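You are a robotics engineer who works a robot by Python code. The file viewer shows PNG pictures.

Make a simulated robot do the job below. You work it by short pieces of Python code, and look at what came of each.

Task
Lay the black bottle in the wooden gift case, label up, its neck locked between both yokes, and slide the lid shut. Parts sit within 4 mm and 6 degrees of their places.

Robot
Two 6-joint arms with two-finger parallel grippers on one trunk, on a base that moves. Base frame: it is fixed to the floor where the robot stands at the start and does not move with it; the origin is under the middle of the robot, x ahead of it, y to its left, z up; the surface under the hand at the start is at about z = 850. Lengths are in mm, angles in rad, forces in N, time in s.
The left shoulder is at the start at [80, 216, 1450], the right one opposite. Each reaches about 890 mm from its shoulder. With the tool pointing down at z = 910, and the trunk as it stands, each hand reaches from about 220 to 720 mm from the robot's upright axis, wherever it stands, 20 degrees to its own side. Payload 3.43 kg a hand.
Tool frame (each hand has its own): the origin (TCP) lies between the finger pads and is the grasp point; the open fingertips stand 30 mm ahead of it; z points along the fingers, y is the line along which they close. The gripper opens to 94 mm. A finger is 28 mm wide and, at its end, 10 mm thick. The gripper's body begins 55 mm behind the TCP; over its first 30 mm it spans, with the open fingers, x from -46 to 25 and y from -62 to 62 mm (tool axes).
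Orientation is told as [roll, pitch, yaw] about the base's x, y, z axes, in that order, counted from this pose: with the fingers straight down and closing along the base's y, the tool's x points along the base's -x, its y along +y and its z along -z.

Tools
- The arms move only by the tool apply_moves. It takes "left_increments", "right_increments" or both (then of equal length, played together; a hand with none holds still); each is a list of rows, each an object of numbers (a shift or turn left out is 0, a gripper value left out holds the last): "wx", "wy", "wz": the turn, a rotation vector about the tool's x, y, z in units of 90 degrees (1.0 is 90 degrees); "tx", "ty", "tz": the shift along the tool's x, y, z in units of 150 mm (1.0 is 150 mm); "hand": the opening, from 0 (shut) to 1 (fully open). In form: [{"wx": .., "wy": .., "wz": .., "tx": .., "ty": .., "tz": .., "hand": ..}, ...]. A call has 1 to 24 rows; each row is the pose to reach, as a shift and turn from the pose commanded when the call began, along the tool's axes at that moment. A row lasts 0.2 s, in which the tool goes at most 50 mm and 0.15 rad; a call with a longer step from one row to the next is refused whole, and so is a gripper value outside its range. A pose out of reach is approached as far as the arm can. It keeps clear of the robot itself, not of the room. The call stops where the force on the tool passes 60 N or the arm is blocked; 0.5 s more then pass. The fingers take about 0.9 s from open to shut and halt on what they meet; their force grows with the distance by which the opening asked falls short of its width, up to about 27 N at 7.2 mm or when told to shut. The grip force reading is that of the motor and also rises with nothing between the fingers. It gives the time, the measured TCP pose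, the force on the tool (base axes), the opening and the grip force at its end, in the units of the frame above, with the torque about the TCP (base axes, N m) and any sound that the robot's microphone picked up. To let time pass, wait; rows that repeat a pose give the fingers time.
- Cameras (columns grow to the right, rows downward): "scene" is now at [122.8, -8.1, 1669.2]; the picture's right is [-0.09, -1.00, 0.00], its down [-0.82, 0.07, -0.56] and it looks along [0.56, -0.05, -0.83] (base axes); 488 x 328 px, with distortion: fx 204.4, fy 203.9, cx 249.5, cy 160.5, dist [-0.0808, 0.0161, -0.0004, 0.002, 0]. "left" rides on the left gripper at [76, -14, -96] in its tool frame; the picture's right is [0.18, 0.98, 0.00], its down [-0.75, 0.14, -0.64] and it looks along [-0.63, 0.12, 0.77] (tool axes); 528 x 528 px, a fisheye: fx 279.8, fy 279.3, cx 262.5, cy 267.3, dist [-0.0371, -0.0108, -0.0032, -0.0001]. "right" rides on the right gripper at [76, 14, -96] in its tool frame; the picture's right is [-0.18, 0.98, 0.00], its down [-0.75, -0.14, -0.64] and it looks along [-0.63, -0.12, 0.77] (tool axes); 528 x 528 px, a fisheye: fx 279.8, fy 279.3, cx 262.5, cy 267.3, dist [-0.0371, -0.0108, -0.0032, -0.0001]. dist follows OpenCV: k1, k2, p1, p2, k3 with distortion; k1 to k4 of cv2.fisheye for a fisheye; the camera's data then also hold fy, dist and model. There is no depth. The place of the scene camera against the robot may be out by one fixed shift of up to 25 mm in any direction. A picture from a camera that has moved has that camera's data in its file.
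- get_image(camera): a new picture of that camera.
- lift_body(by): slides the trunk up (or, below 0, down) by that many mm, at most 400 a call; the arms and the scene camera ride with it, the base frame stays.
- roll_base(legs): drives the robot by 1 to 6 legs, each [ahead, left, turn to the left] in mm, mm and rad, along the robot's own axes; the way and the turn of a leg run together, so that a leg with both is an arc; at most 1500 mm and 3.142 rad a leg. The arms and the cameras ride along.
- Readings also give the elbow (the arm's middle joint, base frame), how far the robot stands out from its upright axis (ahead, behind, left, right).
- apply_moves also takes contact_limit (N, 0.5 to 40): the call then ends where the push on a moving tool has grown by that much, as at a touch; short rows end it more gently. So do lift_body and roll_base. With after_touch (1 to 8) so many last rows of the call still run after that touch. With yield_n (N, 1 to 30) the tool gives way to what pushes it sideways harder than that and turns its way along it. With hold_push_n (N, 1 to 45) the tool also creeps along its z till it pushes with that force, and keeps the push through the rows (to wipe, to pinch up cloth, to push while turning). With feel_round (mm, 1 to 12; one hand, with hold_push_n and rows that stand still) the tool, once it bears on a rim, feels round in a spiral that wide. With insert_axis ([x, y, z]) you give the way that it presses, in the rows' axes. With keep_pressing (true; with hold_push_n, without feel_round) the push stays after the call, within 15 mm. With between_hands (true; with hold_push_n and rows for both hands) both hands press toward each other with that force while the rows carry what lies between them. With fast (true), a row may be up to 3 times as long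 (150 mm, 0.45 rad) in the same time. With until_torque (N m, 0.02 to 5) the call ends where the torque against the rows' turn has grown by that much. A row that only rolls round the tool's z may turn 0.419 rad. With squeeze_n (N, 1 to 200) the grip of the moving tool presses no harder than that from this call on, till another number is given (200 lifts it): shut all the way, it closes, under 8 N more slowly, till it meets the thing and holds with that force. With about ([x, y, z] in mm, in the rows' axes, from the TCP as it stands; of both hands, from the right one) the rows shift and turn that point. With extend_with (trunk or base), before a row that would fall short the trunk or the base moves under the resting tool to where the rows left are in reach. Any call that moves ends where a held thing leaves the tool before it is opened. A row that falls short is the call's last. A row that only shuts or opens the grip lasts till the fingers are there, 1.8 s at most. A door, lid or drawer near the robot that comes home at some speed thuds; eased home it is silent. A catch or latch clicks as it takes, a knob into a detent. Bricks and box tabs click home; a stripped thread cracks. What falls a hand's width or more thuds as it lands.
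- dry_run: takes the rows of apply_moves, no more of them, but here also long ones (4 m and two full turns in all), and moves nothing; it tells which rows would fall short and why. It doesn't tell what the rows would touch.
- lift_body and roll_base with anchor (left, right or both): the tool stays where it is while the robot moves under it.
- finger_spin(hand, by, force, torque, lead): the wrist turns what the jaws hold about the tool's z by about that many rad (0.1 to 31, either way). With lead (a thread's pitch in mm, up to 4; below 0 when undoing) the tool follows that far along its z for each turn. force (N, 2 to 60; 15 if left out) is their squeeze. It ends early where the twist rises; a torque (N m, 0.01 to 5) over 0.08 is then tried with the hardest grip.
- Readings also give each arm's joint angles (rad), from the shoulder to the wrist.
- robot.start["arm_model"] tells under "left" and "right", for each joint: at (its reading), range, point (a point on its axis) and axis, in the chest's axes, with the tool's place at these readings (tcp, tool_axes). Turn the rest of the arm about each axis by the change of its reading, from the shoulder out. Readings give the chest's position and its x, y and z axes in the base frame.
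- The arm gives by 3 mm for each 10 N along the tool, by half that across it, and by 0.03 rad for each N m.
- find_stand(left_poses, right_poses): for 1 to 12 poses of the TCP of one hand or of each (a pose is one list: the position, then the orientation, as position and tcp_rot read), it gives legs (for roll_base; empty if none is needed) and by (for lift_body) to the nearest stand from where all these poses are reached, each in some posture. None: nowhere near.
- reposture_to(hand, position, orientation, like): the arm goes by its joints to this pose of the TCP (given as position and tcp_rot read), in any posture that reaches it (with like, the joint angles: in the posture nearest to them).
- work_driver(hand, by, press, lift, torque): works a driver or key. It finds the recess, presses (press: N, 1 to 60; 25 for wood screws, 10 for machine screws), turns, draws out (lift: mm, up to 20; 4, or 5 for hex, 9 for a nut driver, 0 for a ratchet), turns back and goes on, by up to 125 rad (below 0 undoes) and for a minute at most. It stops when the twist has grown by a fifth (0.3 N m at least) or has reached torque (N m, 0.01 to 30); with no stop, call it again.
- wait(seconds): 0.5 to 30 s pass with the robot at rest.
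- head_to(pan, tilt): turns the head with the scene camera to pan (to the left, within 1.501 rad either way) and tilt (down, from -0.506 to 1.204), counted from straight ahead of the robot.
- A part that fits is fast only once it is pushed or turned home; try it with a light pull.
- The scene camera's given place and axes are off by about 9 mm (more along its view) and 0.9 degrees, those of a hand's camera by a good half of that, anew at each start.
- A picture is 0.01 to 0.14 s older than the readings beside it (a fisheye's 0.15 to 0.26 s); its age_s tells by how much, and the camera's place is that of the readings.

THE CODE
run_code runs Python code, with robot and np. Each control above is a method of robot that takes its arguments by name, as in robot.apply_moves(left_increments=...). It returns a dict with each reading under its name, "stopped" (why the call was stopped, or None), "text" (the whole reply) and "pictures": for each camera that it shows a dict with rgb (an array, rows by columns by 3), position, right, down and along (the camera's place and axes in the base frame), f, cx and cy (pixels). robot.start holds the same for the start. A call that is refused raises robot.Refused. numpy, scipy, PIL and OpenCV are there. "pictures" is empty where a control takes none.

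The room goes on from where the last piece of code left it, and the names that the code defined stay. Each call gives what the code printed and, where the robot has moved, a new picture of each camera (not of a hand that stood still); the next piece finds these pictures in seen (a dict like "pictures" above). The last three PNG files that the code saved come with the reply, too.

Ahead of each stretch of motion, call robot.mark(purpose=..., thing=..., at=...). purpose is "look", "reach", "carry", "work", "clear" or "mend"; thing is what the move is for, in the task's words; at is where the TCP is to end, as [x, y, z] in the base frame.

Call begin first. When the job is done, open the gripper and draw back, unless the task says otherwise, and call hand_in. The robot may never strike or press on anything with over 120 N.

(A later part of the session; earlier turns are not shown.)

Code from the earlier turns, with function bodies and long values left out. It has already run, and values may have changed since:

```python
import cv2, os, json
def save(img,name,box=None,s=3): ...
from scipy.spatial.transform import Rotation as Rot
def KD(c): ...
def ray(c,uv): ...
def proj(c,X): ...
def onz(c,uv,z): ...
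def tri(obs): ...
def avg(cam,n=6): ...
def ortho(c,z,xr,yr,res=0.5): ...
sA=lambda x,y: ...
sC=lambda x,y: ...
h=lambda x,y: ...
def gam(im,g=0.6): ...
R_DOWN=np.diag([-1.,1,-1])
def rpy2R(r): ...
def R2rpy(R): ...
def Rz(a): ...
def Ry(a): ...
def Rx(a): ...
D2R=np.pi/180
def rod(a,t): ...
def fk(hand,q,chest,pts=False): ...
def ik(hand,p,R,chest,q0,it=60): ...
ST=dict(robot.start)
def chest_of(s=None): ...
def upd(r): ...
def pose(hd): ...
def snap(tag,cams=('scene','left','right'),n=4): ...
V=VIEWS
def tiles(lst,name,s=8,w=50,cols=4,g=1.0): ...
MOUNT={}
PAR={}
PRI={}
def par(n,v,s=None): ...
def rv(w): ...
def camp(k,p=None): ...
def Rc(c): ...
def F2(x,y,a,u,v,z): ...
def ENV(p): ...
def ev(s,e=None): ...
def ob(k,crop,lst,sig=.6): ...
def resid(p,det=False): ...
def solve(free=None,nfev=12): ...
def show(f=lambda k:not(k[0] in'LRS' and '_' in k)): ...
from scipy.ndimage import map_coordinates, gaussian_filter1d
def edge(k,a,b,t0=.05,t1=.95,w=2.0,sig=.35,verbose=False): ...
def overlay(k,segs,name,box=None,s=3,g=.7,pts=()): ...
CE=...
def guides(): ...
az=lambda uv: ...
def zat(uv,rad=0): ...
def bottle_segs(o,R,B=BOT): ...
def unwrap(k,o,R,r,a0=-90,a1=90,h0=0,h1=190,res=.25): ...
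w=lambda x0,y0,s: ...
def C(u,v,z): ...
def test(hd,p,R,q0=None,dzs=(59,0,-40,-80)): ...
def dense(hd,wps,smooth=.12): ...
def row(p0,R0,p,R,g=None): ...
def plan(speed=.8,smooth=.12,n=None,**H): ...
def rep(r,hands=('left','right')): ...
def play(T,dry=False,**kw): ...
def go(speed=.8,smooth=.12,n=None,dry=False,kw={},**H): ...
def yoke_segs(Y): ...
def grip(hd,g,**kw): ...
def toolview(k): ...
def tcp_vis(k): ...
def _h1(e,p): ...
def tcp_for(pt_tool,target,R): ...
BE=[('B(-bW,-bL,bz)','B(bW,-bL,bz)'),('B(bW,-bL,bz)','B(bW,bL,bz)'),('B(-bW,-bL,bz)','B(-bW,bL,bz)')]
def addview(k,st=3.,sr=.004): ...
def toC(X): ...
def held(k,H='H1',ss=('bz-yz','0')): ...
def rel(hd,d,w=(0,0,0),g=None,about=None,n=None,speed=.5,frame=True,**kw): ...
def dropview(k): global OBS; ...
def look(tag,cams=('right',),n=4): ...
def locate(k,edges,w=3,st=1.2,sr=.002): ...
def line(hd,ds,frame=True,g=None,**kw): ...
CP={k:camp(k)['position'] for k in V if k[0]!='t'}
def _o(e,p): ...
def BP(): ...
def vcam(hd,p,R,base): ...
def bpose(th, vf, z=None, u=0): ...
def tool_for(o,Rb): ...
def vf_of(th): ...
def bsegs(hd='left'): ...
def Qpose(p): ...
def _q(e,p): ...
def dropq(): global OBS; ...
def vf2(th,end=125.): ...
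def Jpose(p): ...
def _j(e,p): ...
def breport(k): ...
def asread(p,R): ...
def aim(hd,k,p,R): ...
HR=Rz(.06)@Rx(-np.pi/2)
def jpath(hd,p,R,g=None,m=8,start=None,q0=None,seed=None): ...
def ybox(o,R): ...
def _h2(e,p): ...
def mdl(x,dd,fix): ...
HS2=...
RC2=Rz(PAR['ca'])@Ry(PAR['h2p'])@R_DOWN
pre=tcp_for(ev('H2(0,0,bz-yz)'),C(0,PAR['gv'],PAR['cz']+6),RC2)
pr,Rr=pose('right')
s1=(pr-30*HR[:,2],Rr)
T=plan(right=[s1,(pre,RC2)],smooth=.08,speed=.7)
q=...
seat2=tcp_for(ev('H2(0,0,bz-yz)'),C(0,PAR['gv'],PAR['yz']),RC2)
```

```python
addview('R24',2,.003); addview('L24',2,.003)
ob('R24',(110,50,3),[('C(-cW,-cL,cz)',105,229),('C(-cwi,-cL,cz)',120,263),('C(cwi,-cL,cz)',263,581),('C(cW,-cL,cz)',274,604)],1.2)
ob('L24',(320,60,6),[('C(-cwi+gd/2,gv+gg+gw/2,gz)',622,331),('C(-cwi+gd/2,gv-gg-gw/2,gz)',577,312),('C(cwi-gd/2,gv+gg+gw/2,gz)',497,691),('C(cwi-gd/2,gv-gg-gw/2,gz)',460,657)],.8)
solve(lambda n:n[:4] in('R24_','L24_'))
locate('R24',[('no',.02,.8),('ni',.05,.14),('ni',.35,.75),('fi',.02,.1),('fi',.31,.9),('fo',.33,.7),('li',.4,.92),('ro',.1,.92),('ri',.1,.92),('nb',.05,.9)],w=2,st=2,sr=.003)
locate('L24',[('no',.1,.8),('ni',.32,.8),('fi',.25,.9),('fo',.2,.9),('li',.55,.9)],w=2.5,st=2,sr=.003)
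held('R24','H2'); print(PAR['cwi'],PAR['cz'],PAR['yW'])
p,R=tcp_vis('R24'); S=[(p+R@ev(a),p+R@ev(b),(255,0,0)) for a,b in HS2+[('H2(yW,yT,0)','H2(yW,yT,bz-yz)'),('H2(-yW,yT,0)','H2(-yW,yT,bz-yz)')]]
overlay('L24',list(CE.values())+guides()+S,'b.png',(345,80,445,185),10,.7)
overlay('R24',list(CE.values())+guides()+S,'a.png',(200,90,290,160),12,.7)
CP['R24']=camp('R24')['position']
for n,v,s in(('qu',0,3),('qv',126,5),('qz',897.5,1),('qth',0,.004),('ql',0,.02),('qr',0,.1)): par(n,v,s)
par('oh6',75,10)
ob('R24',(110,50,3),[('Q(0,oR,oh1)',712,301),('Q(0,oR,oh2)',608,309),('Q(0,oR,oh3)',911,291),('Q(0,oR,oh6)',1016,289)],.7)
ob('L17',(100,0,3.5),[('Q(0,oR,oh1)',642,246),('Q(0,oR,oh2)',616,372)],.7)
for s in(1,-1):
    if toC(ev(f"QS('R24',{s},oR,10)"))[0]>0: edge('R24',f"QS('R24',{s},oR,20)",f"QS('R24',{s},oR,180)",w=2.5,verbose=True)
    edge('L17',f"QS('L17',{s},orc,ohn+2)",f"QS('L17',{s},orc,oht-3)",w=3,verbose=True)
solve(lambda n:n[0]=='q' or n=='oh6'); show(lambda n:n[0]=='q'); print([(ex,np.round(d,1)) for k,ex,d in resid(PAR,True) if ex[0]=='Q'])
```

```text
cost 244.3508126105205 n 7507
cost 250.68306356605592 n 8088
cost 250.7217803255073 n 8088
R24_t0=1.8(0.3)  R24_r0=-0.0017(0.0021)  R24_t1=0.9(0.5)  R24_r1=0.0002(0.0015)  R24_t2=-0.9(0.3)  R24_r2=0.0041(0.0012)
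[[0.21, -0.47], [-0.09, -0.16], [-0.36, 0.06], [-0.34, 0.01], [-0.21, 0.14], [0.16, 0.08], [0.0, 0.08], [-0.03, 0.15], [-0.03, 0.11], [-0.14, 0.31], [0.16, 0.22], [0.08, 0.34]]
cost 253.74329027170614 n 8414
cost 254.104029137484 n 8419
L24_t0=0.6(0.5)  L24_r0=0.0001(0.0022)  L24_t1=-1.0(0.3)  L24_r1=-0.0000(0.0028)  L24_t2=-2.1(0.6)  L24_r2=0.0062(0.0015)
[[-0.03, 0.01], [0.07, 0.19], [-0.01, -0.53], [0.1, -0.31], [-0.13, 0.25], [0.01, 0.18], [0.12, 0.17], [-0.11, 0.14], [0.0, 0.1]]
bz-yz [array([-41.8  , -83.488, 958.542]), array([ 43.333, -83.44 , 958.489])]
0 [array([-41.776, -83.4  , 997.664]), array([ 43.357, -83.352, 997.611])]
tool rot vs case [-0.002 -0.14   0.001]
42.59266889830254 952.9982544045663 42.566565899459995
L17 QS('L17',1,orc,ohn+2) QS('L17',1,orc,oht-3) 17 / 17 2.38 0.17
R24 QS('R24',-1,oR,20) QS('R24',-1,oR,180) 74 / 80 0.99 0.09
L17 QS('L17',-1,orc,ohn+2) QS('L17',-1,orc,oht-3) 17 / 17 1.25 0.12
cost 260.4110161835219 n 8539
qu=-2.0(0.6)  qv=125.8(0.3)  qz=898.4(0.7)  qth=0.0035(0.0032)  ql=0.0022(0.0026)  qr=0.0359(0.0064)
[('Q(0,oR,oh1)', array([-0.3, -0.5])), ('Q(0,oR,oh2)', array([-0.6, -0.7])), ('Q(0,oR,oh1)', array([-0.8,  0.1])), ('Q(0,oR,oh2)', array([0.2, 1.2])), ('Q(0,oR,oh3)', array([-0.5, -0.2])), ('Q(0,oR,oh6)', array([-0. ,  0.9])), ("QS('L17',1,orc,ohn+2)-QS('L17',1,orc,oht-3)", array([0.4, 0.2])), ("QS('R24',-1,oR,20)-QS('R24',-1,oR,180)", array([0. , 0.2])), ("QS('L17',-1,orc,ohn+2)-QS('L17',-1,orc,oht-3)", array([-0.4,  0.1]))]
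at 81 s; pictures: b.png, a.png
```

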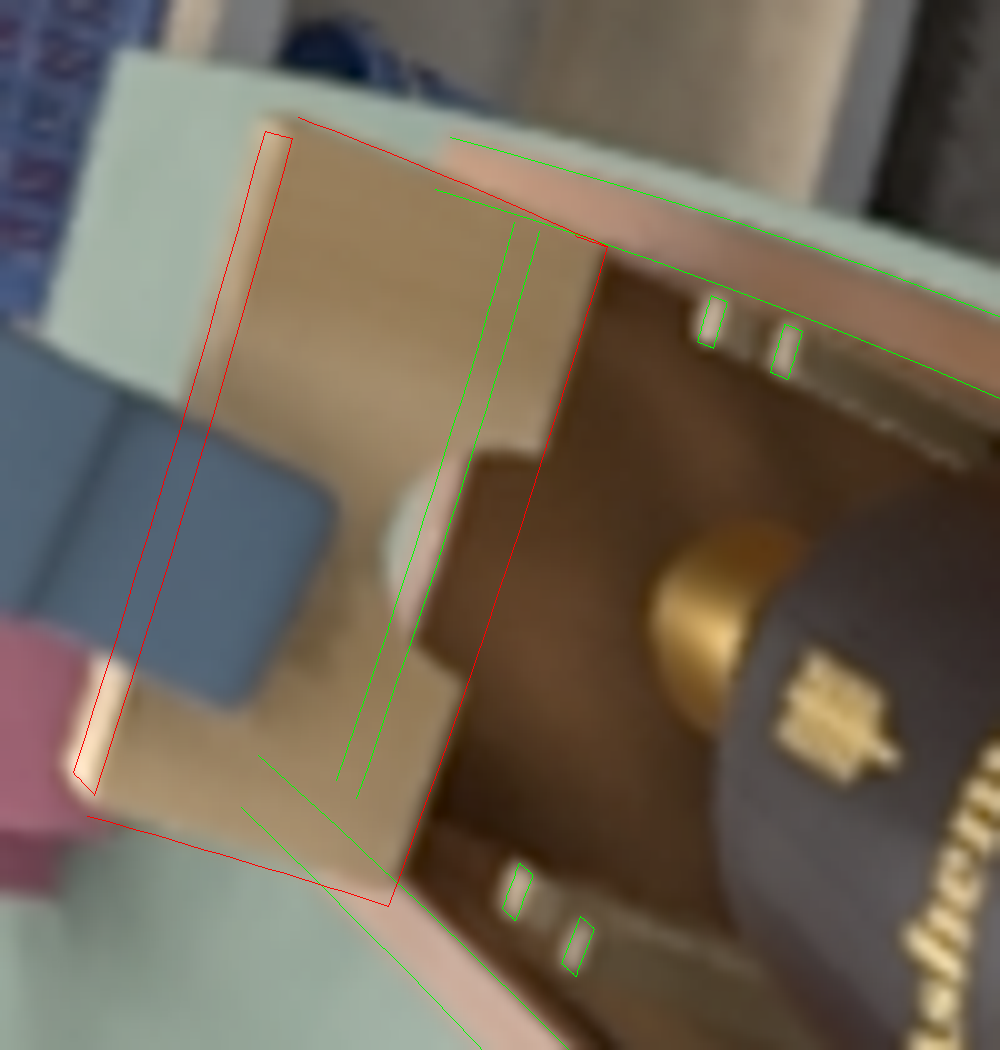

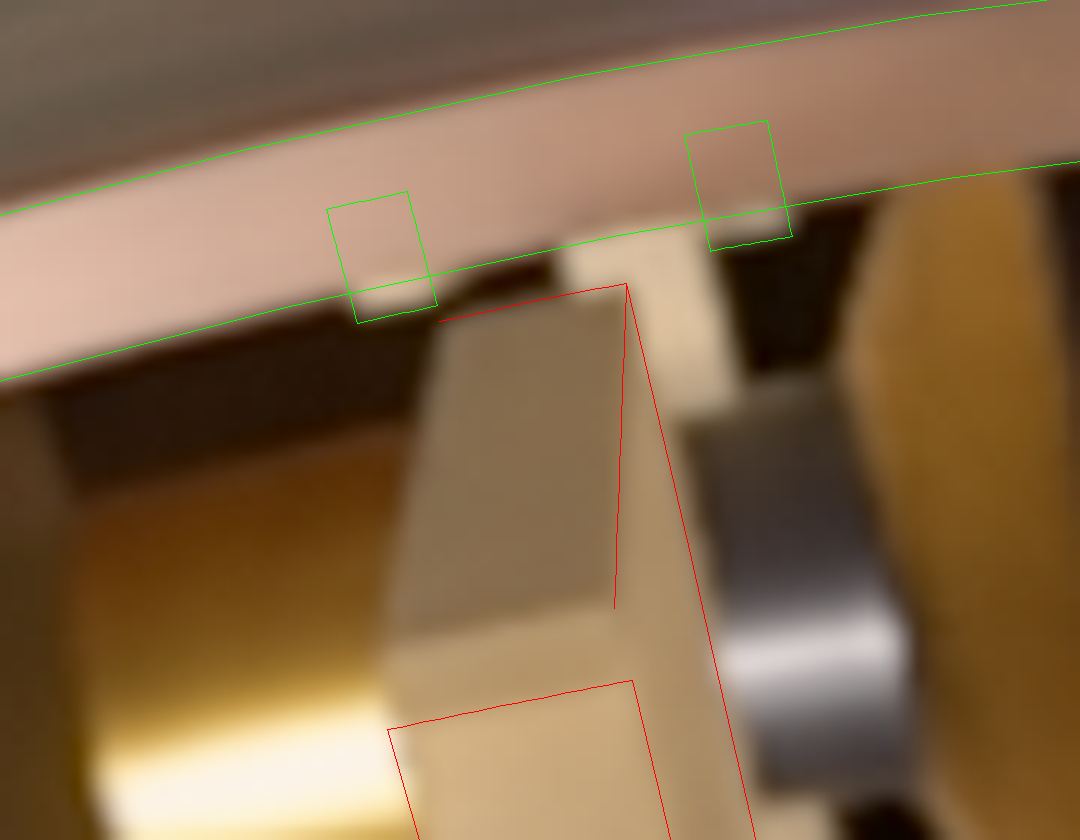

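```python
dropq()
r=line('right',[[-.4-.012*max(0,z-6),-.1,-z] for z in(2,4,5.5,7,9,12,17,22,26,34,45,54,58,60,62,64)],contact_limit=3.5)
look(25,('right','left')); print(ST['right_mean force'])
overlay('R25',list(CE.values())+guides(),'a.png',(60,50,480,350),3,.7)
overlay('L25',list(CE.values())+guides(),'b.png',(345,80,465,200),8,.7)
```

```text
t 84.2 stopped: stopped in row 13 (right hand): the force on the tool changed by as much as was asked; the commanded pose now lies on the row's line, as far along as the tool got | chest z 1449.6
  right [659.2, -326.0, 967.2] [-0.004, -0.142, 0.206] F [0.2, -0.9, -0.5] T [-0.01, -0.03, 0.0] gap 6.9 gf 27.1
  >> right joints allow a turn about the tool's z of: [2.967, -2.793]
  >> stopped in row 13 (right hand): the force on the tool changed by as much as was asked; the commanded pose now lies on the row's line, as far along as the tool got
  err right [ 1.651 -1.572 14.8  ] [0. 0. 0.]
[0.92, 0.1, 0.16]
at 85 s; pictures: scene, right, a.png, b.png
```

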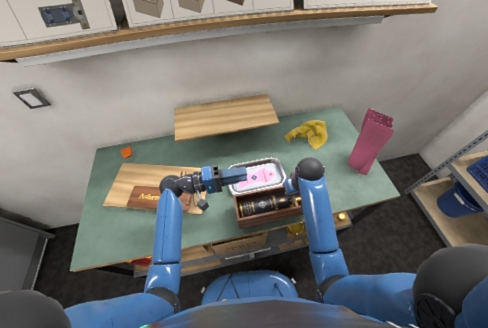

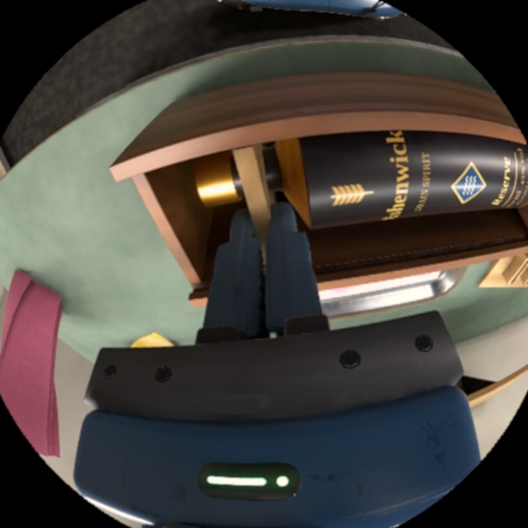

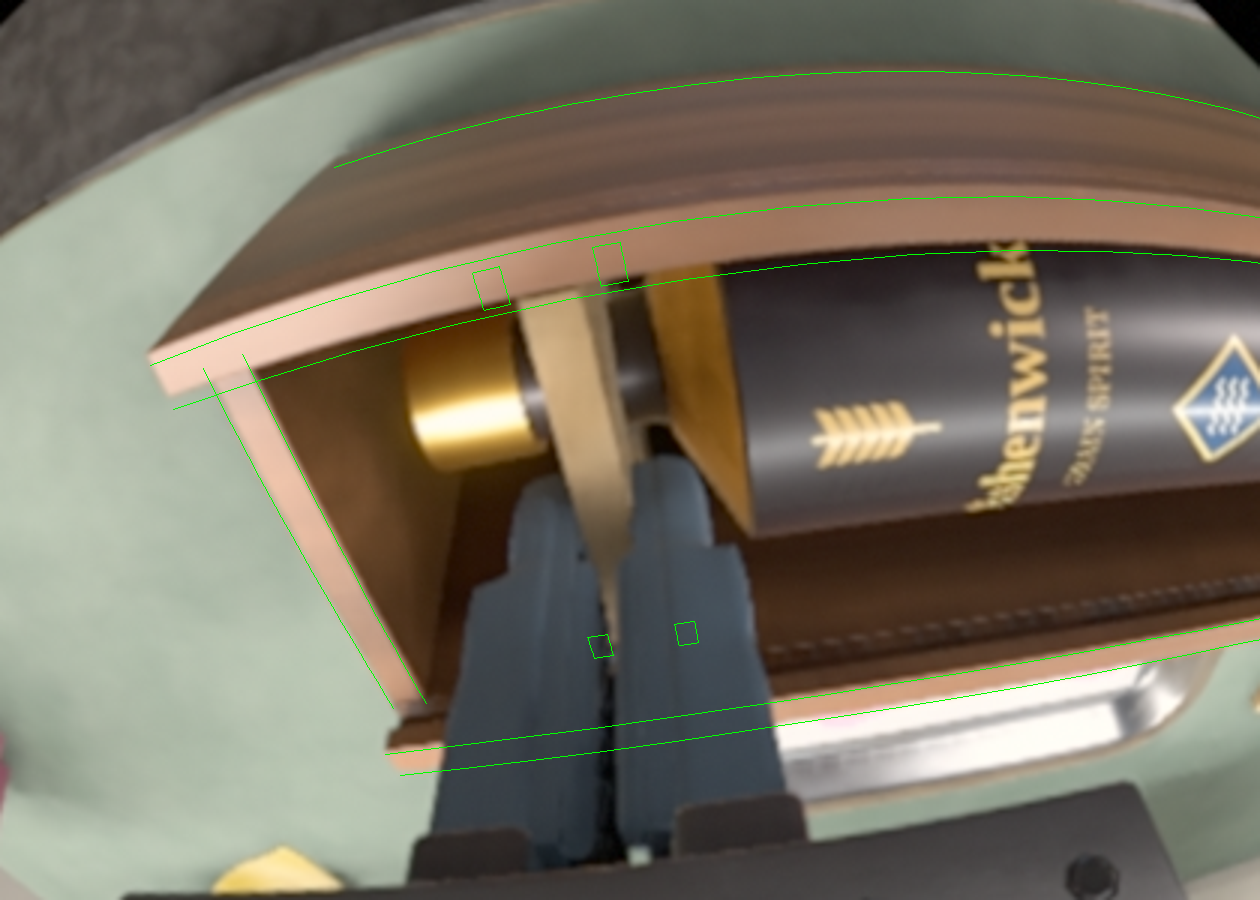

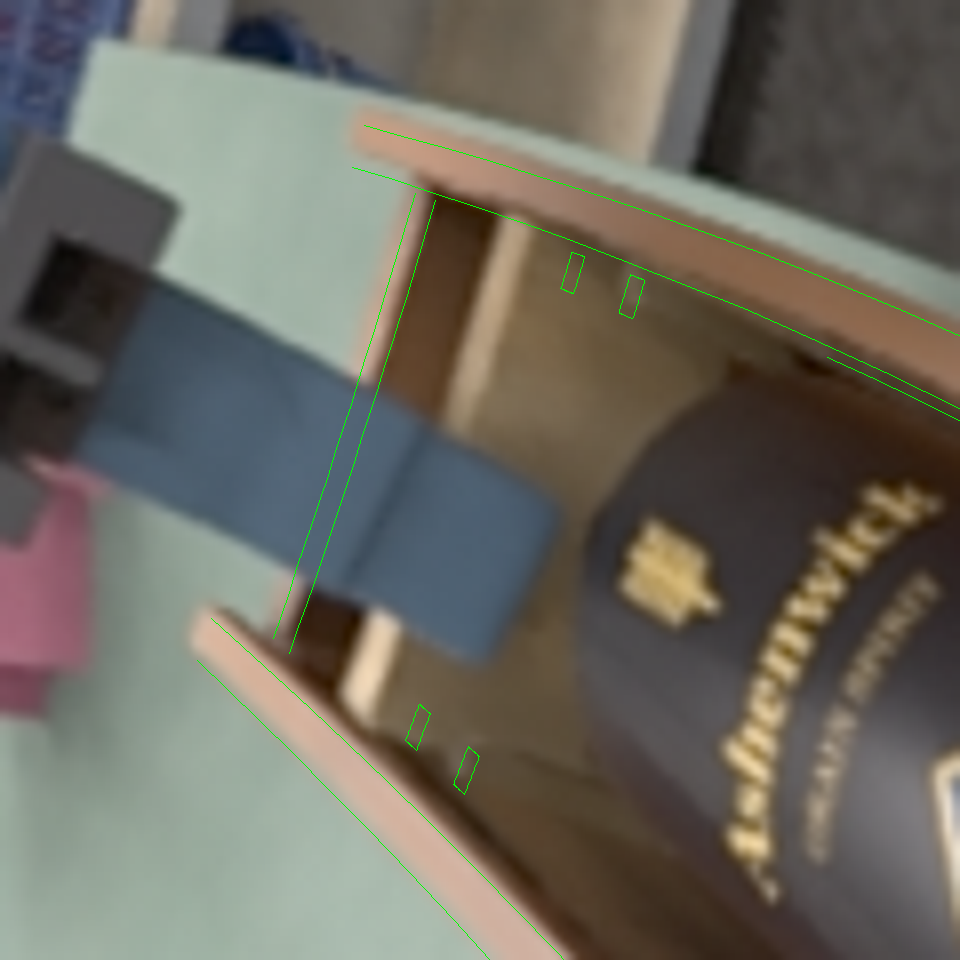

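```python
addview('R25',2,.003)
ob('R25',(60,50,3),[('C(-cW,-cL,cz)',146,355),('C(-cwi,-cL,cz)',168,399),('C(cwi,-cL,cz)',384,750),('C(cW,-cL,cz)',397,772)],1.2)
solve(lambda n:n[:4]=='R25_')
E25=[('no',.02,.6),('ni',.05,.14),('ni',.3,.6),('fi',.33,.7),('fo',.33,.5),('ro',.1,.92),('ri',.1,.92),('nb',.05,.8)]
locate('R25',E25,w=2,st=2,sr=.003); held('R25','H2'); print(ST['right_torque'])
overlay(toolview('R25'),HS2,'a.png',(190,110,320,250),8,.6)
```

```text
cost 251.84181492242652 n 8427
cost 259.41733215912024 n 8950
cost 262.53125128570764 n 8962
R25_t0=2.2(0.2)  R25_r0=-0.0026(0.0022)  R25_t1=-0.1(0.5)  R25_r1=0.0034(0.0013)  R25_t2=0.1(0.2)  R25_r2=0.0041(0.0013)
[[0.93, -0.77], [1.17, -0.63], [-0.33, -0.01], [0.22, -0.17], [-0.23, 0.17], [0.1, 0.09], [0.06, 0.1], [-0.03, 0.14], [-0.11, 0.17], [0.01, 0.34], [0.24, 0.53]]
bz-yz [array([-43.176, -83.549, 910.372]), array([ 41.957, -83.523, 910.108])]
0 [array([-43.055, -83.445, 949.494]), array([ 42.078, -83.419, 949.229])]
tool rot vs case [-0.003 -0.138  0.001]
[0.02, -0.01, -0.02]
at 85 s; pictures: a.png
```

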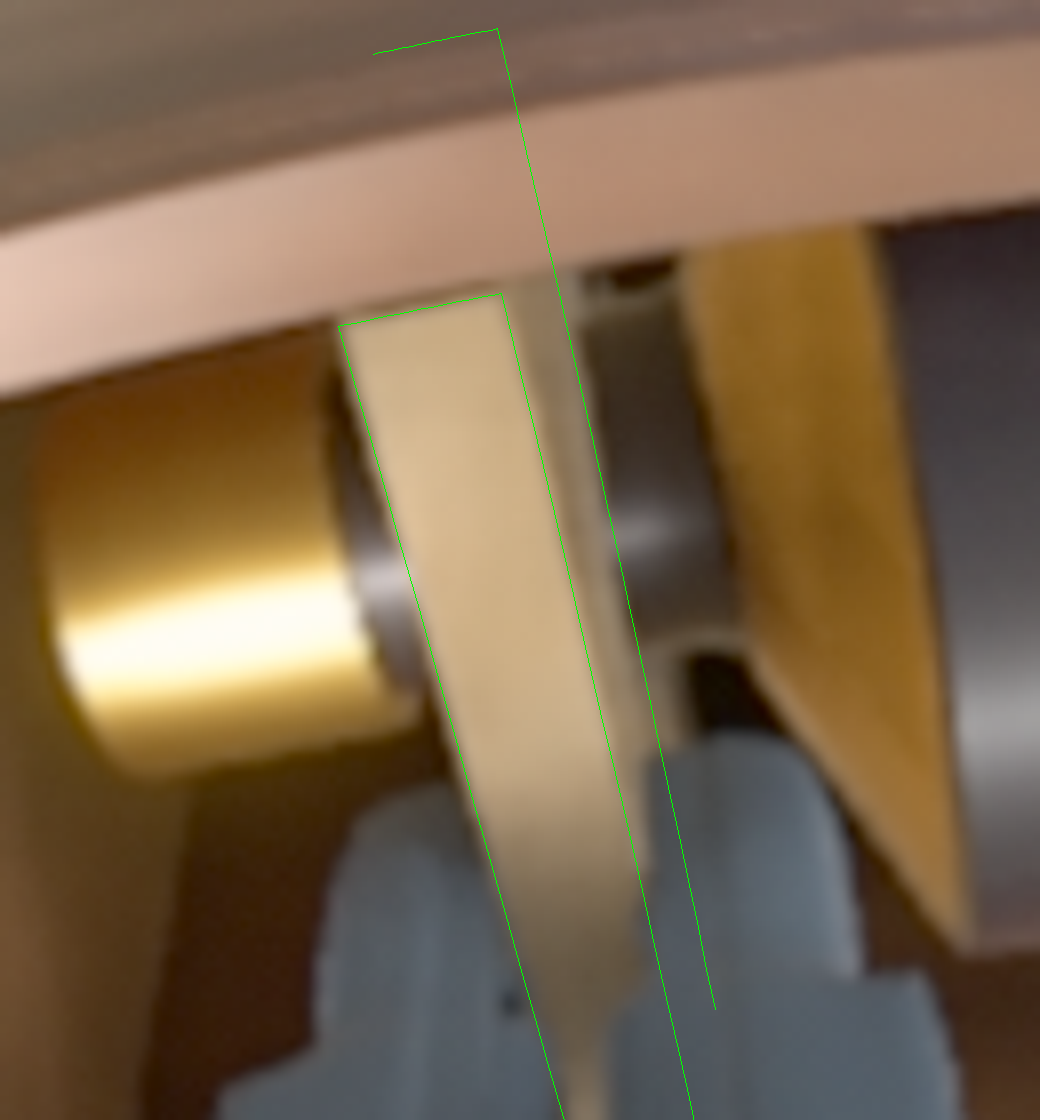

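```python
r=line('right',[[.5,0,-z] for z in(1,4,7,9,11,12.5,14,15,16)],contact_limit=5)
look(26,('right','left')); print(ST['right_mean force'],ST['right_torque'])
addview('R26',2,.003)
for i in range(3): PAR[f'R26_t{i}']=PAR[f'R25_t{i}']; PAR[f'R26_r{i}']=PAR[f'R25_r{i}']
overlay('R26',list(CE.values())+guides(),'a.png',(60,50,480,350),3,.7)
overlay('L26',list(CE.values())+guides(),'b.png',(345,80,465,200),8,.7)
```

```text
t 87.0 stopped: stopped in row 9 (right hand): the force on the tool changed by as much as was asked; the commanded pose now lies on the row's line, as far along as the tool got | chest z 1449.5
  right [657.6, -325.7, 954.7] [-0.004, -0.142, 0.206] F [-0.6, -0.2, 1.4] T [-0.05, -0.02, -0.02] gap 6.9 gf 26.5
  >> right joints allow a turn about the tool's z of: [2.967, -2.793]
  >> stopped in row 9 (right hand): the force on the tool changed by as much as was asked; the commanded pose now lies on the row's line, as far along as the tool got
  err right [-1.989  0.095  3.6  ] [-0.     0.002  0.   ]
[-0.33, -0.21, 1.27] [0.01, -0.02, -0.02]
at 87 s; pictures: scene, right, a.png, b.png
```

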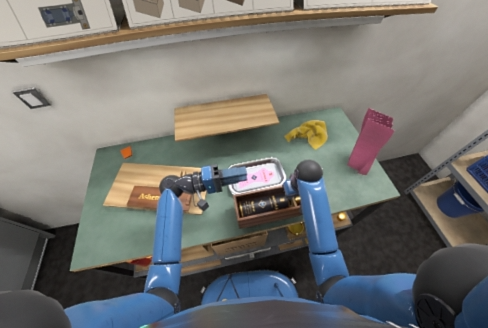

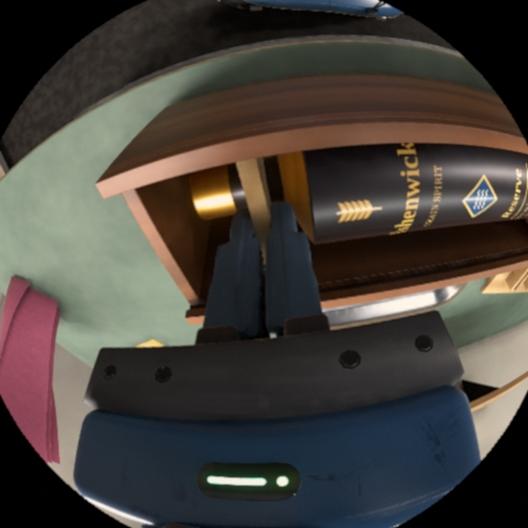

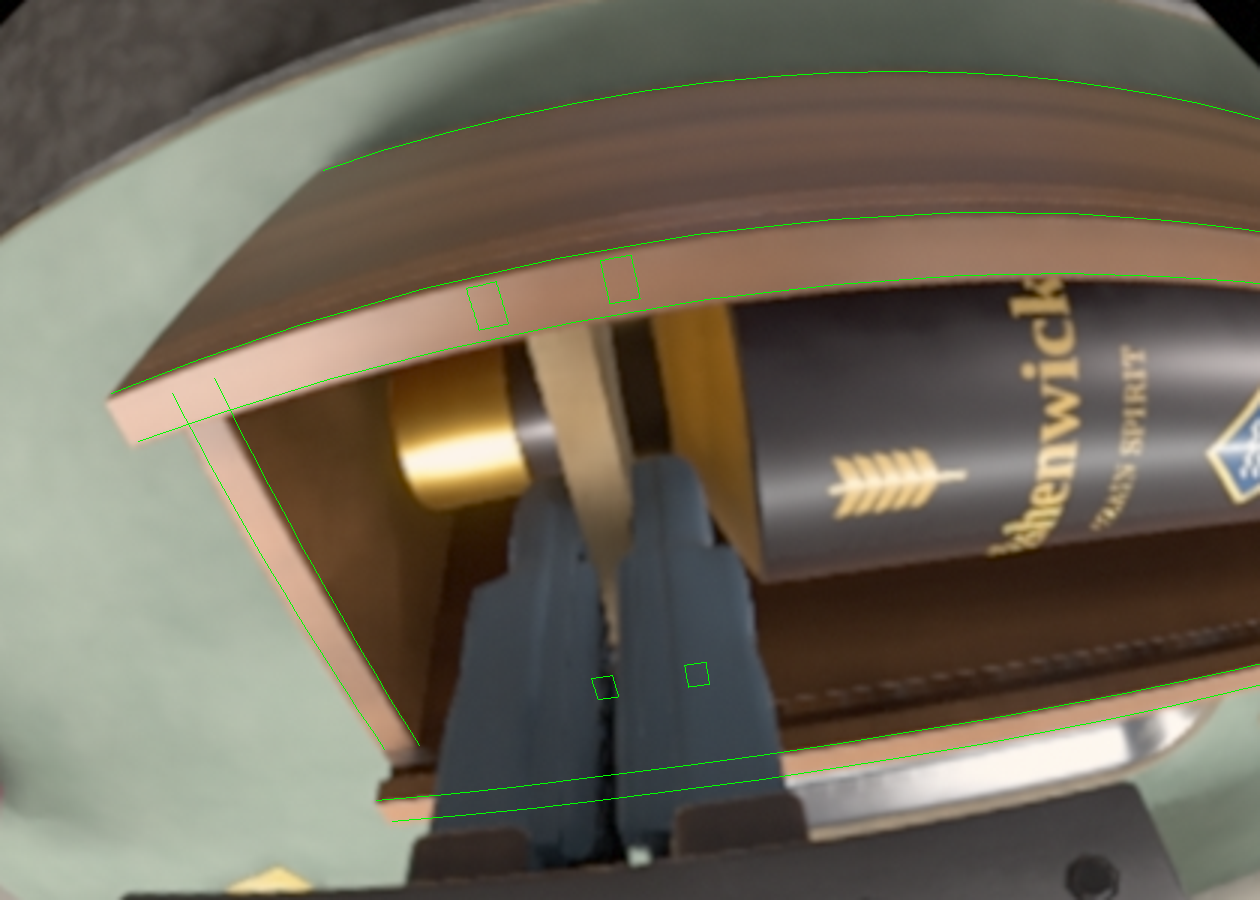

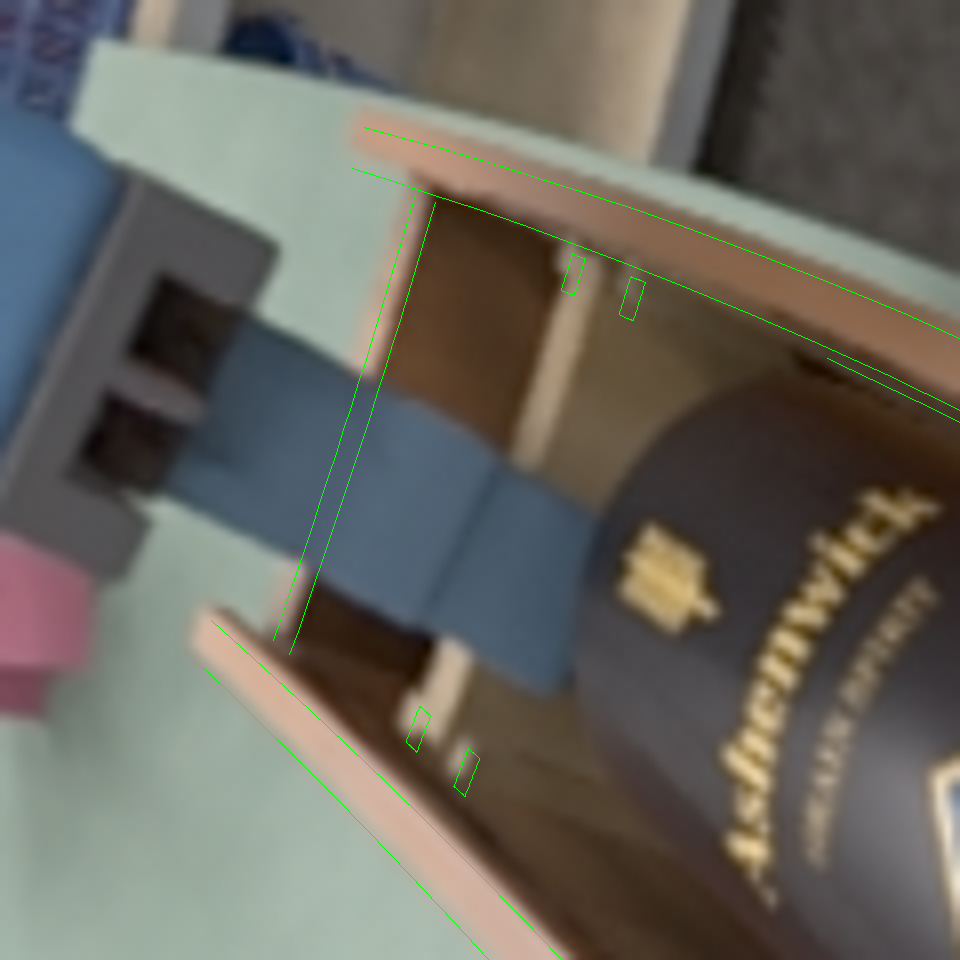

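```python
locate('R26',[('no',.02,.5),('ni',.05,.14),('ni',.3,.55),('fi',.33,.6),('ro',.1,.92),('ri',.1,.92),('nb',.05,.7)],w=2.5,st=2,sr=.003); held('R26','H2')
def profile(k,f,zs,ts):
    c=camp(k); out=[]
    for z in zs:
        uv=proj(c,np.array([f(t,z) for t in ts])); out.append([map_coordinates(V[k]['rgb'][:,:,i],[uv[:,1],uv[:,0]],order=3).mean() for i in range(3)])
    return np.array(out)
def strip(k,f,zs,ts):
    c=camp(k); uv=proj(c,np.array([f(t,z) for z in zs for t in ts])).astype(np.float32).reshape(len(zs),len(ts),2)
    return cv2.remap(V[k]['rgb'].astype(np.float32),uv[...,0],uv[...,1],cv2.INTER_CUBIC).clip(0,255)
zs=np.arange(958,932,-.05)
A=np.hstack([strip('R26',lambda t,z:C(-PAR['cW'],t,z),zs,np.linspace(-110,-40,250)),strip('L16',lambda t,z:C(PAR['cwi'],t,z),zs,np.linspace(-100,-60,250)),strip('L16',lambda t,z:C(-PAR['cwi'],t,z),zs,np.linspace(-90,-50,250)),strip('R26',lambda t,z:C(PAR['cwi'],t,z),zs,np.linspace(-40,20,250)),strip('R11',lambda t,z:C(t,-PAR['cL'],z),zs,np.arange(-54,-34,.05))])
A=gam(A,.55)
for z in range(935,958,5): A[int((958-z)/.05),::6]=(0,255,0)
save(A,'a.png',None,1)
LDf=ENV(PAR)['LD']; zs=np.arange(892,862,-.05); print(PAR['lz'],PAR['lW'],PAR['lL'],PAR['hz'],PAR['hv'],PAR['hT'])
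B_=np.hstack([strip('L0',lambda t,z:LDf(-PAR['lW'],t,z),zs,np.linspace(-140,-105,300)),strip('L0',lambda t,z:LDf(-PAR['lW'],t,z),zs,np.linspace(-40,40,200)),strip('R1',lambda t,z:LDf(t,-PAR['lL'],z),zs,np.linspace(-55,55,300)),strip('R22',lambda t,z:LDf(t,-PAR['lL'],z),zs,np.linspace(-55,55,300))])
for z in range(865,892,5): B_[int((892-z)/.05),::6]=(0,255,0)
save(B_,'b.png',None,1)
save(ortho(camp('L1'),PAR['lz'],(610,745),(65,365),.22),'c.png',None,1)
```

```text
cost 267.0308421002089 n 9399
cost 267.8408051285131 n 9423
R26_t0=1.3(0.2)  R26_r0=-0.0027(0.0024)  R26_t1=0.7(0.5)  R26_r1=0.0027(0.0013)  R26_t2=-0.0(0.2)  R26_r2=0.0041(0.0014)
[[-0.21, 0.17], [0.14, 0.08], [0.02, 0.11], [-0.1, 0.13], [0.07, 0.39], [0.17, 0.39]]
bz-yz [array([-42.973, -83.419, 897.436]), array([ 42.16 , -83.427, 897.195])]
0 [array([-42.863, -83.291, 936.557]), array([ 42.27 , -83.299, 936.317])]
tool rot vs case [-0.003 -0.138  0.   ]
875.921470323414 46.02036391704249 134.50996398361573 889.0077899970419 -125.72594251064876 6.229783112429125
at 87 s; pictures: a.png, b.png, c.png
```

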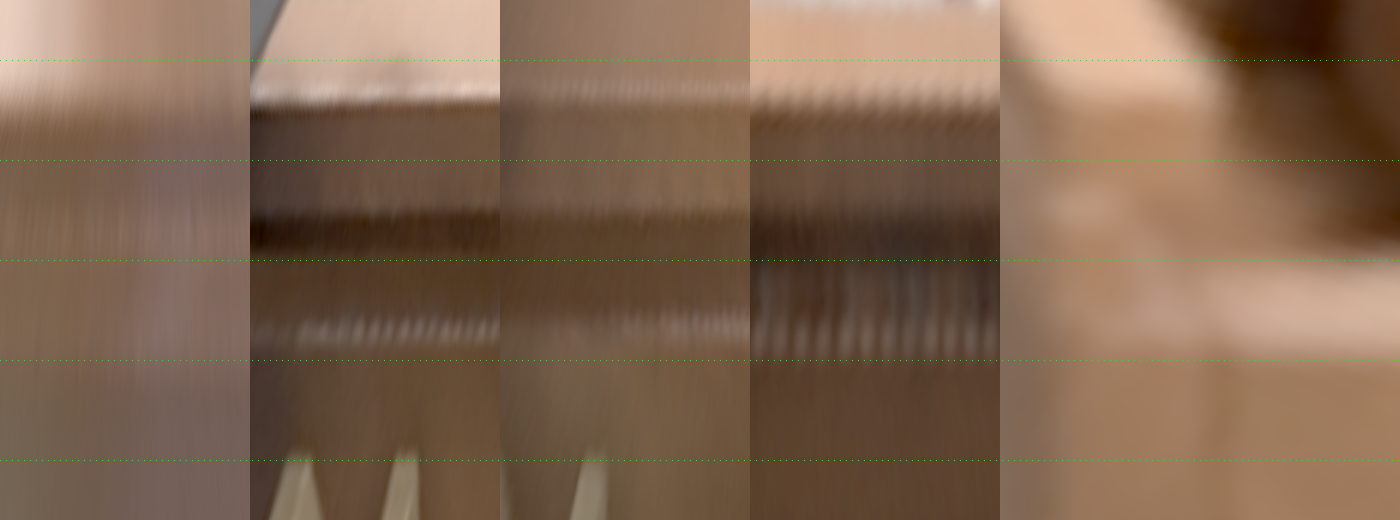

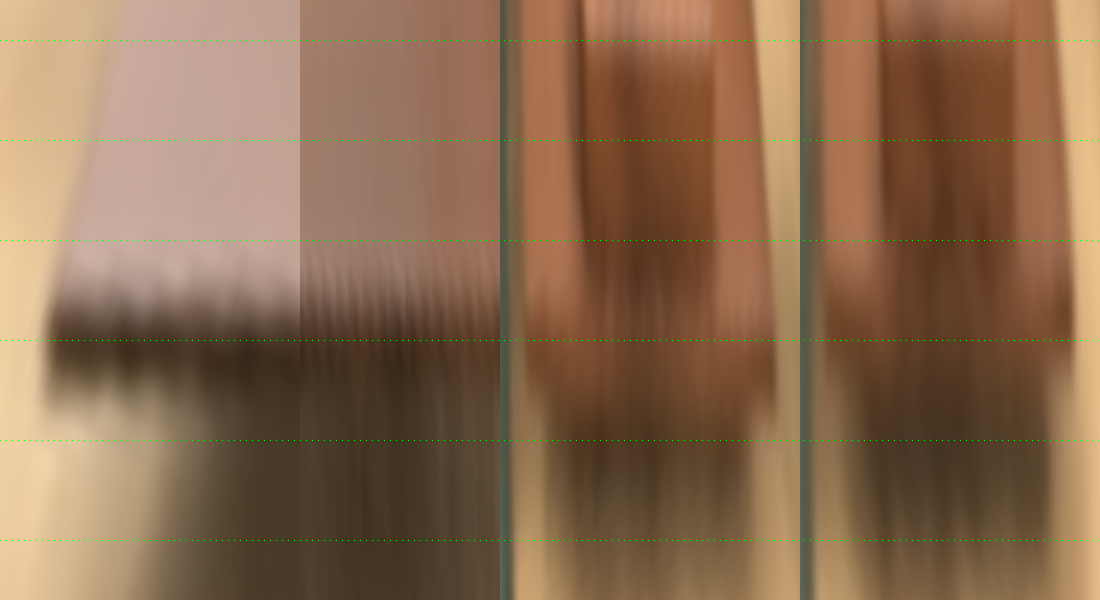

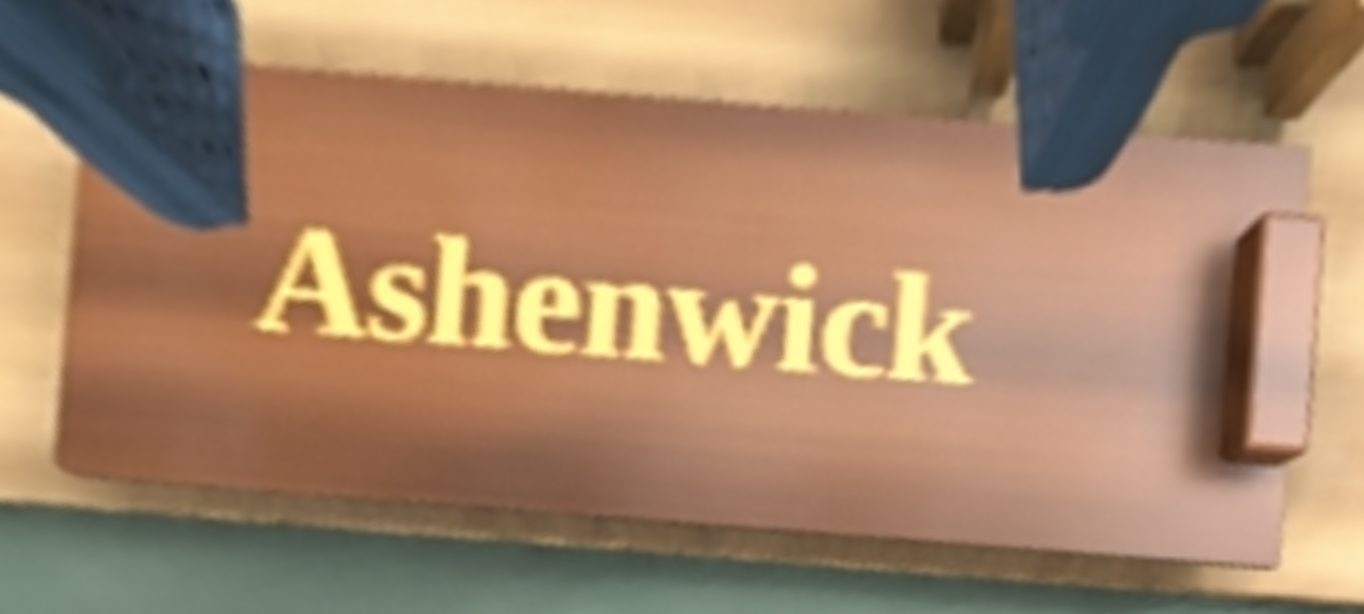

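```python
p0,R0_=pose('right')
robot.mark(purpose='clear',thing='upper yoke',at=[float(x) for x in p0+[0,0,50]])
r=grip('right',.145)
if ST['right_finger_gap']>10:
    r=go(right=[(p0+[0,0,50],R0_)],speed=.5)
RL0=Rz(PAR['la'])@R_DOWN; gl=ev('LD(0,hv,lz+32)'); print(gl)
pl,Rl=pose('left')
T=plan(right=[([668,-60,1005],Rz(.02)@Ry(-.07)@R_DOWN,.3),(gl+[0,0,42],RL0,.4)],left=[([545,170,1100],Rl)],smooth=.25)
for a,b in zip(T['left'],T['right']): print(a[0],b[0])
play(T,dry=True)
pr,Rr=pose('right')
print(robot.dry_run(right_increments=[row(pr,Rr,C(0,v,979),Rz(PAR['ca'])@R_DOWN) for v in(-405,-300,-200,-160,-129)])['text'])
```

```text
t 88.4 stopped: None | chest z 1449.6
  right [656.9, -324.8, 954.5] [-0.004, -0.142, 0.206] F [0.3, 0.3, 0.3] T [-0.03, -0.01, -0.03] gap 13.9 gf 0.0
  >> left_mean force: [-0.11, 0.07, 0.14]
  >> right_mean force: [-0.29, -0.31, 0.08]
  >> right joints allow a turn about the tool's z of: [2.967, -2.793]
t 89.6 stopped: None | chest z 1449.6
  right [658.6, -326.1, 1004.7] [-0.004, -0.144, 0.206] F [0.3, 0.7, 0.1] T [0.05, 0.02, 0.0] gap 13.9 gf 0.1
  >> right joints allow a turn about the tool's z of: [2.967, -2.793]
  err right [ 1.  -0.5  0. ] [ 0.    -0.002 -0.   ]
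[667.042  89.234 907.921]
[ 652.298 -112.912 1100.482] [ 659.127 -311.185 1004.717]
[ 644.495  -92.337 1100.447] [ 660.181 -281.355 1004.75 ]
[ 634.74   -66.618 1100.404] [ 661.498 -244.068 1004.792]
[ 624.986  -40.898 1100.36 ] [ 662.815 -206.78  1004.834]
[ 615.232  -15.179 1100.316] [ 664.129 -169.497 1004.853]
[ 605.477   10.54  1100.272] [ 665.417 -132.253 1004.645]
[ 595.723   36.26  1100.228] [ 666.562  -95.221 1003.242]
[ 585.968   61.979 1100.184] [667.331 -58.746 998.674]
[ 576.214   87.698 1100.14 ] [667.594 -23.021 989.856]
[ 566.46   113.418 1100.096] [667.512  12.193 978.135]
[ 556.705  139.137 1100.053] [667.31   47.229 965.408]
[ 548.902  159.712 1100.018] [667.132  75.233 955.088]
[ 545.  170. 1100.] [667.042  89.234 949.921]
left hand would fall short: row 9, 10, 11, 12, 13 (row 9: joint 5 at its end (1 is at the shoulder); short by 28.0 mm and 0.0 rad; the last pose is in reach with the trunk moved by -250.0 mm; with extend_with the robot looks for a place from which the rows are in reach)
right hand would fall short: row 13 (row 13: the arm would meet the other arm; short by 10.0 mm and 0.0 rad; no clear posture reaches the last pose from here; it does with the base -71.0 mm ahead and 71.0 to the left and the trunk moved by -150.0; with extend_with the robot looks for a place from which the rows are in reach)
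every row is in reach
at 90 s; pictures: scene, right
```

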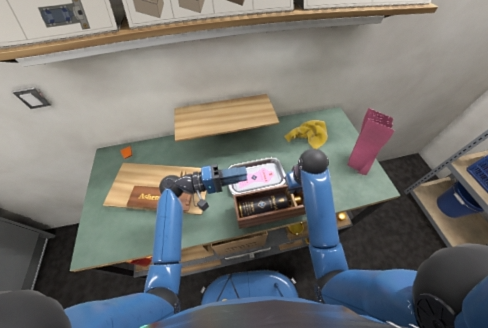

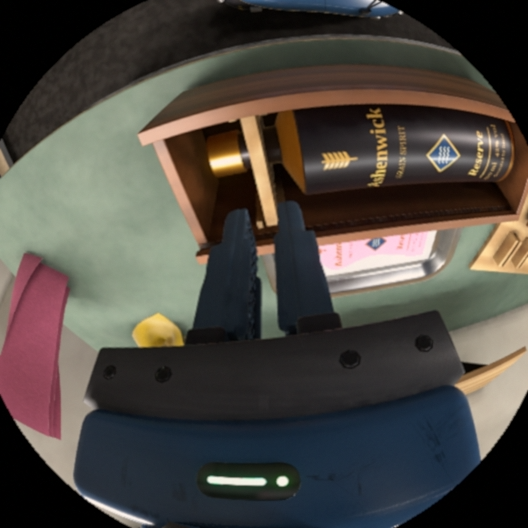

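```python
ca=PAR['ca']
RV=Rz(ca-np.pi/2)@Ry(-58*D2R)@R_DOWN; PV=C(0,-95,1012)
qv_=test('left',PV,RV,[-.68,.15,0,1.83,.71,-1.19,-.76],(0,)); print('cam',toC(PV+RV@MOUNT['left'][0]))
qp=np.array([1.02,0.05,0,1.87,.9,-1.3,-.55]); pp,Rp=fk('left',qp,chest_of()); Rp=Rot.from_matrix(Rp).as_matrix(); print(pp,Rp,pp+Rp@MOUNT['left'][0])
T=plan(right=[([668,-60,1005],Rz(.02)@Ry(-.07)@R_DOWN,.3),(gl+[0,0,42],RL0,.4)],left=jpath('left',pp,Rp,.6,seed=qp),smooth=.25,speed=.7)
for a,b in zip(T['left'],T['right']): print(a[0],b[0])
play(T,dry=True)
def lid_segs(F='LD',top='lz'):
    return [(f'{F}({a}lW,-lL,{top})',f'{F}({a}lW,lL,{top})') for a in'-+']+[(f'{F}(-lW,{a}lL,{top})',f'{F}(lW,{a}lL,{top})') for a in'-+']+[(f'{F}({a}hW,hv-hT,{top}+hz-lz)',f'{F}({a}hW,hv+hT,{top}+hz-lz)') for a in'-+']+[(f'{F}(-hW,hv{a}hT,{top}+hz-lz)',f'{F}(hW,hv{a}hT,{top}+hz-lz)') for a in'-+']
overlay(vcam('left',pp,Rp,'L11'),lid_segs(),'a.png',None,1.5)
LS=[(C(a*46,-143,946),C(a*46,-412,946),(255,0,0)) for a in(-1,1)]+[(C(-46,-143,z),C(46,-143,z),(255,0,0)) for z in(941,946)]
overlay(vcam('left',PV,RV,'L11'),[CE[k] for k in('no','ni','fo','fi','ro','ri')]+LS,'b.png',None,1.5); del V['virt']
```

```text
left [ 654. -338. 1012.] ['0:0/0.00'] [-0.66  0.16  0.    1.6   0.76 -1.06 -0.93]
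cam [-14.2    26.686 998.421]
[ 615.193  396.602 1067.007] [[-0.391 -0.272  0.879]
 [-0.456  0.887  0.071]
 [-0.799 -0.373 -0.471]] [ 504.906  342.503 1056.822]
[ 661.259 -112.734 1099.224] [ 658.945 -316.328 1004.711]
[ 671.207  -91.665 1096.684] [ 659.636 -296.784 1004.733]
[ 682.912  -64.759 1093.557] [ 660.499 -272.355 1004.761]
[ 693.32   -36.896 1090.516] [ 661.362 -247.925 1004.788]
[ 702.054   -7.911 1087.589] [ 662.225 -223.495 1004.816]
[ 708.864   22.186 1084.798] [ 663.087 -199.066 1004.841]
[ 713.575   53.263 1082.163] [ 663.949 -174.638 1004.855]
[ 716.062   85.096 1079.704] [ 664.803 -150.222 1004.808]
[ 716.235  117.393 1077.441] [ 665.63  -125.845 1004.534]
[ 714.05   149.838 1075.393] [ 666.384 -101.576 1003.649]
[ 709.5    182.15  1073.573] [ 666.995  -77.521 1001.554]
[ 702.615  214.094 1071.987] [667.396 -53.775 997.703]
[ 693.445  245.485 1070.639] [667.576 -30.358 991.99 ]
[ 682.064  276.165 1069.528] [667.584  -7.195 984.828]
[ 668.595  306.019 1068.647] [667.494  15.821 976.841]
[ 653.26   335.02  1067.978] [667.362  38.777 968.51 ]
[ 636.455  363.278 1067.478] [667.218  61.714 960.074]
[ 622.345  385.53  1067.156] [667.101  80.061 953.306]
[ 615.193  396.602 1067.007] [667.042  89.234 949.921]
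every row is in reach
at 90 s; pictures: scene, a.png, b.png
```

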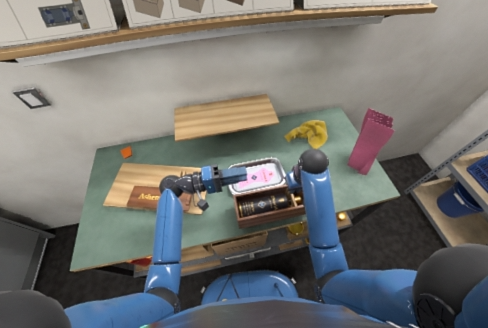

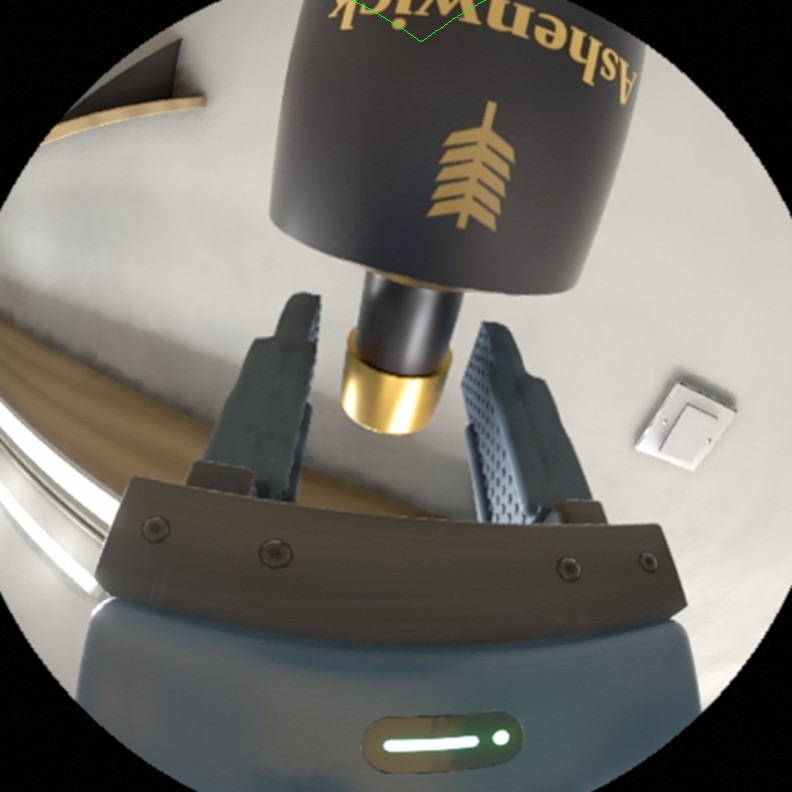

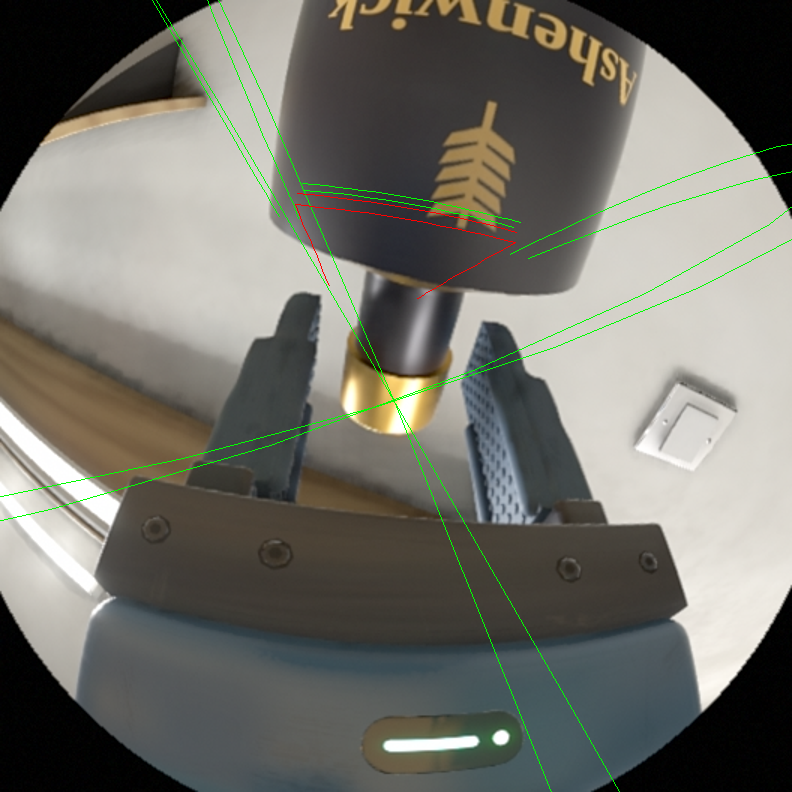

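```python
qp=np.array([.9,0.05,0,1.9,.85,-1.4,-.55]); pp,Rp=fk('left',qp,chest_of()); Rp=Rot.from_matrix(Rp).as_matrix(); print(pp)
T=plan(right=[([668,-60,1005],Rz(.02)@Ry(-.07)@R_DOWN,.3),(gl+[0,0,42],RL0,.4)],left=jpath('left',pp,Rp,.7,seed=qp),smooth=.25,speed=.7)
ref={hd:pose(hd) for hd in T}
txt=robot.dry_run(**{hd+'_increments':[row(*ref[hd],*a) for a in T[hd]] for hd in T})['text']; print(txt)
if txt.startswith('every row'):
    robot.mark(purpose='reach',thing='lid',at=[float(x) for x in gl])
    r=play(T); look(27,('right','left','scene'))
    overlay('R27',lid_segs()+BE,'a.png',(150,20,528,280),3.4,.9)
    overlay('S27',list(CE.values()),'b.png',(225,170,320,235),12,.7)
```

```text
[ 643.413  342.785 1061.962]
every row is in reach
t 93.7 stopped: None | chest z 1449.6
  right [663.5, 88.5, 950.4] [-0.002, 0.001, -0.067] F [-0.1, 0.1, 0.1] T [-0.01, 0.03, 0.02] gap 37.1 gf 0.1
  left [641.9, 344.0, 1062.5] [-0.571, -0.872, 0.612] F [0.5, -0.3, 0.6] T [-0.03, -0.01, 0.03] gap 64.4 gf 0.0
  >> left joints allow a turn about the tool's z of: [2.443, -3.491]
  >> right joints allow a turn about the tool's z of: [1.92, -3.84]
  err right [-3.542 -0.734  0.479] [-0.002  0.001  0.009]
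  err left [-1.513  1.215  0.538] [ 0.002 -0.     0.002]
at 94 s; pictures: scene, right, left, a.png, b.png
```

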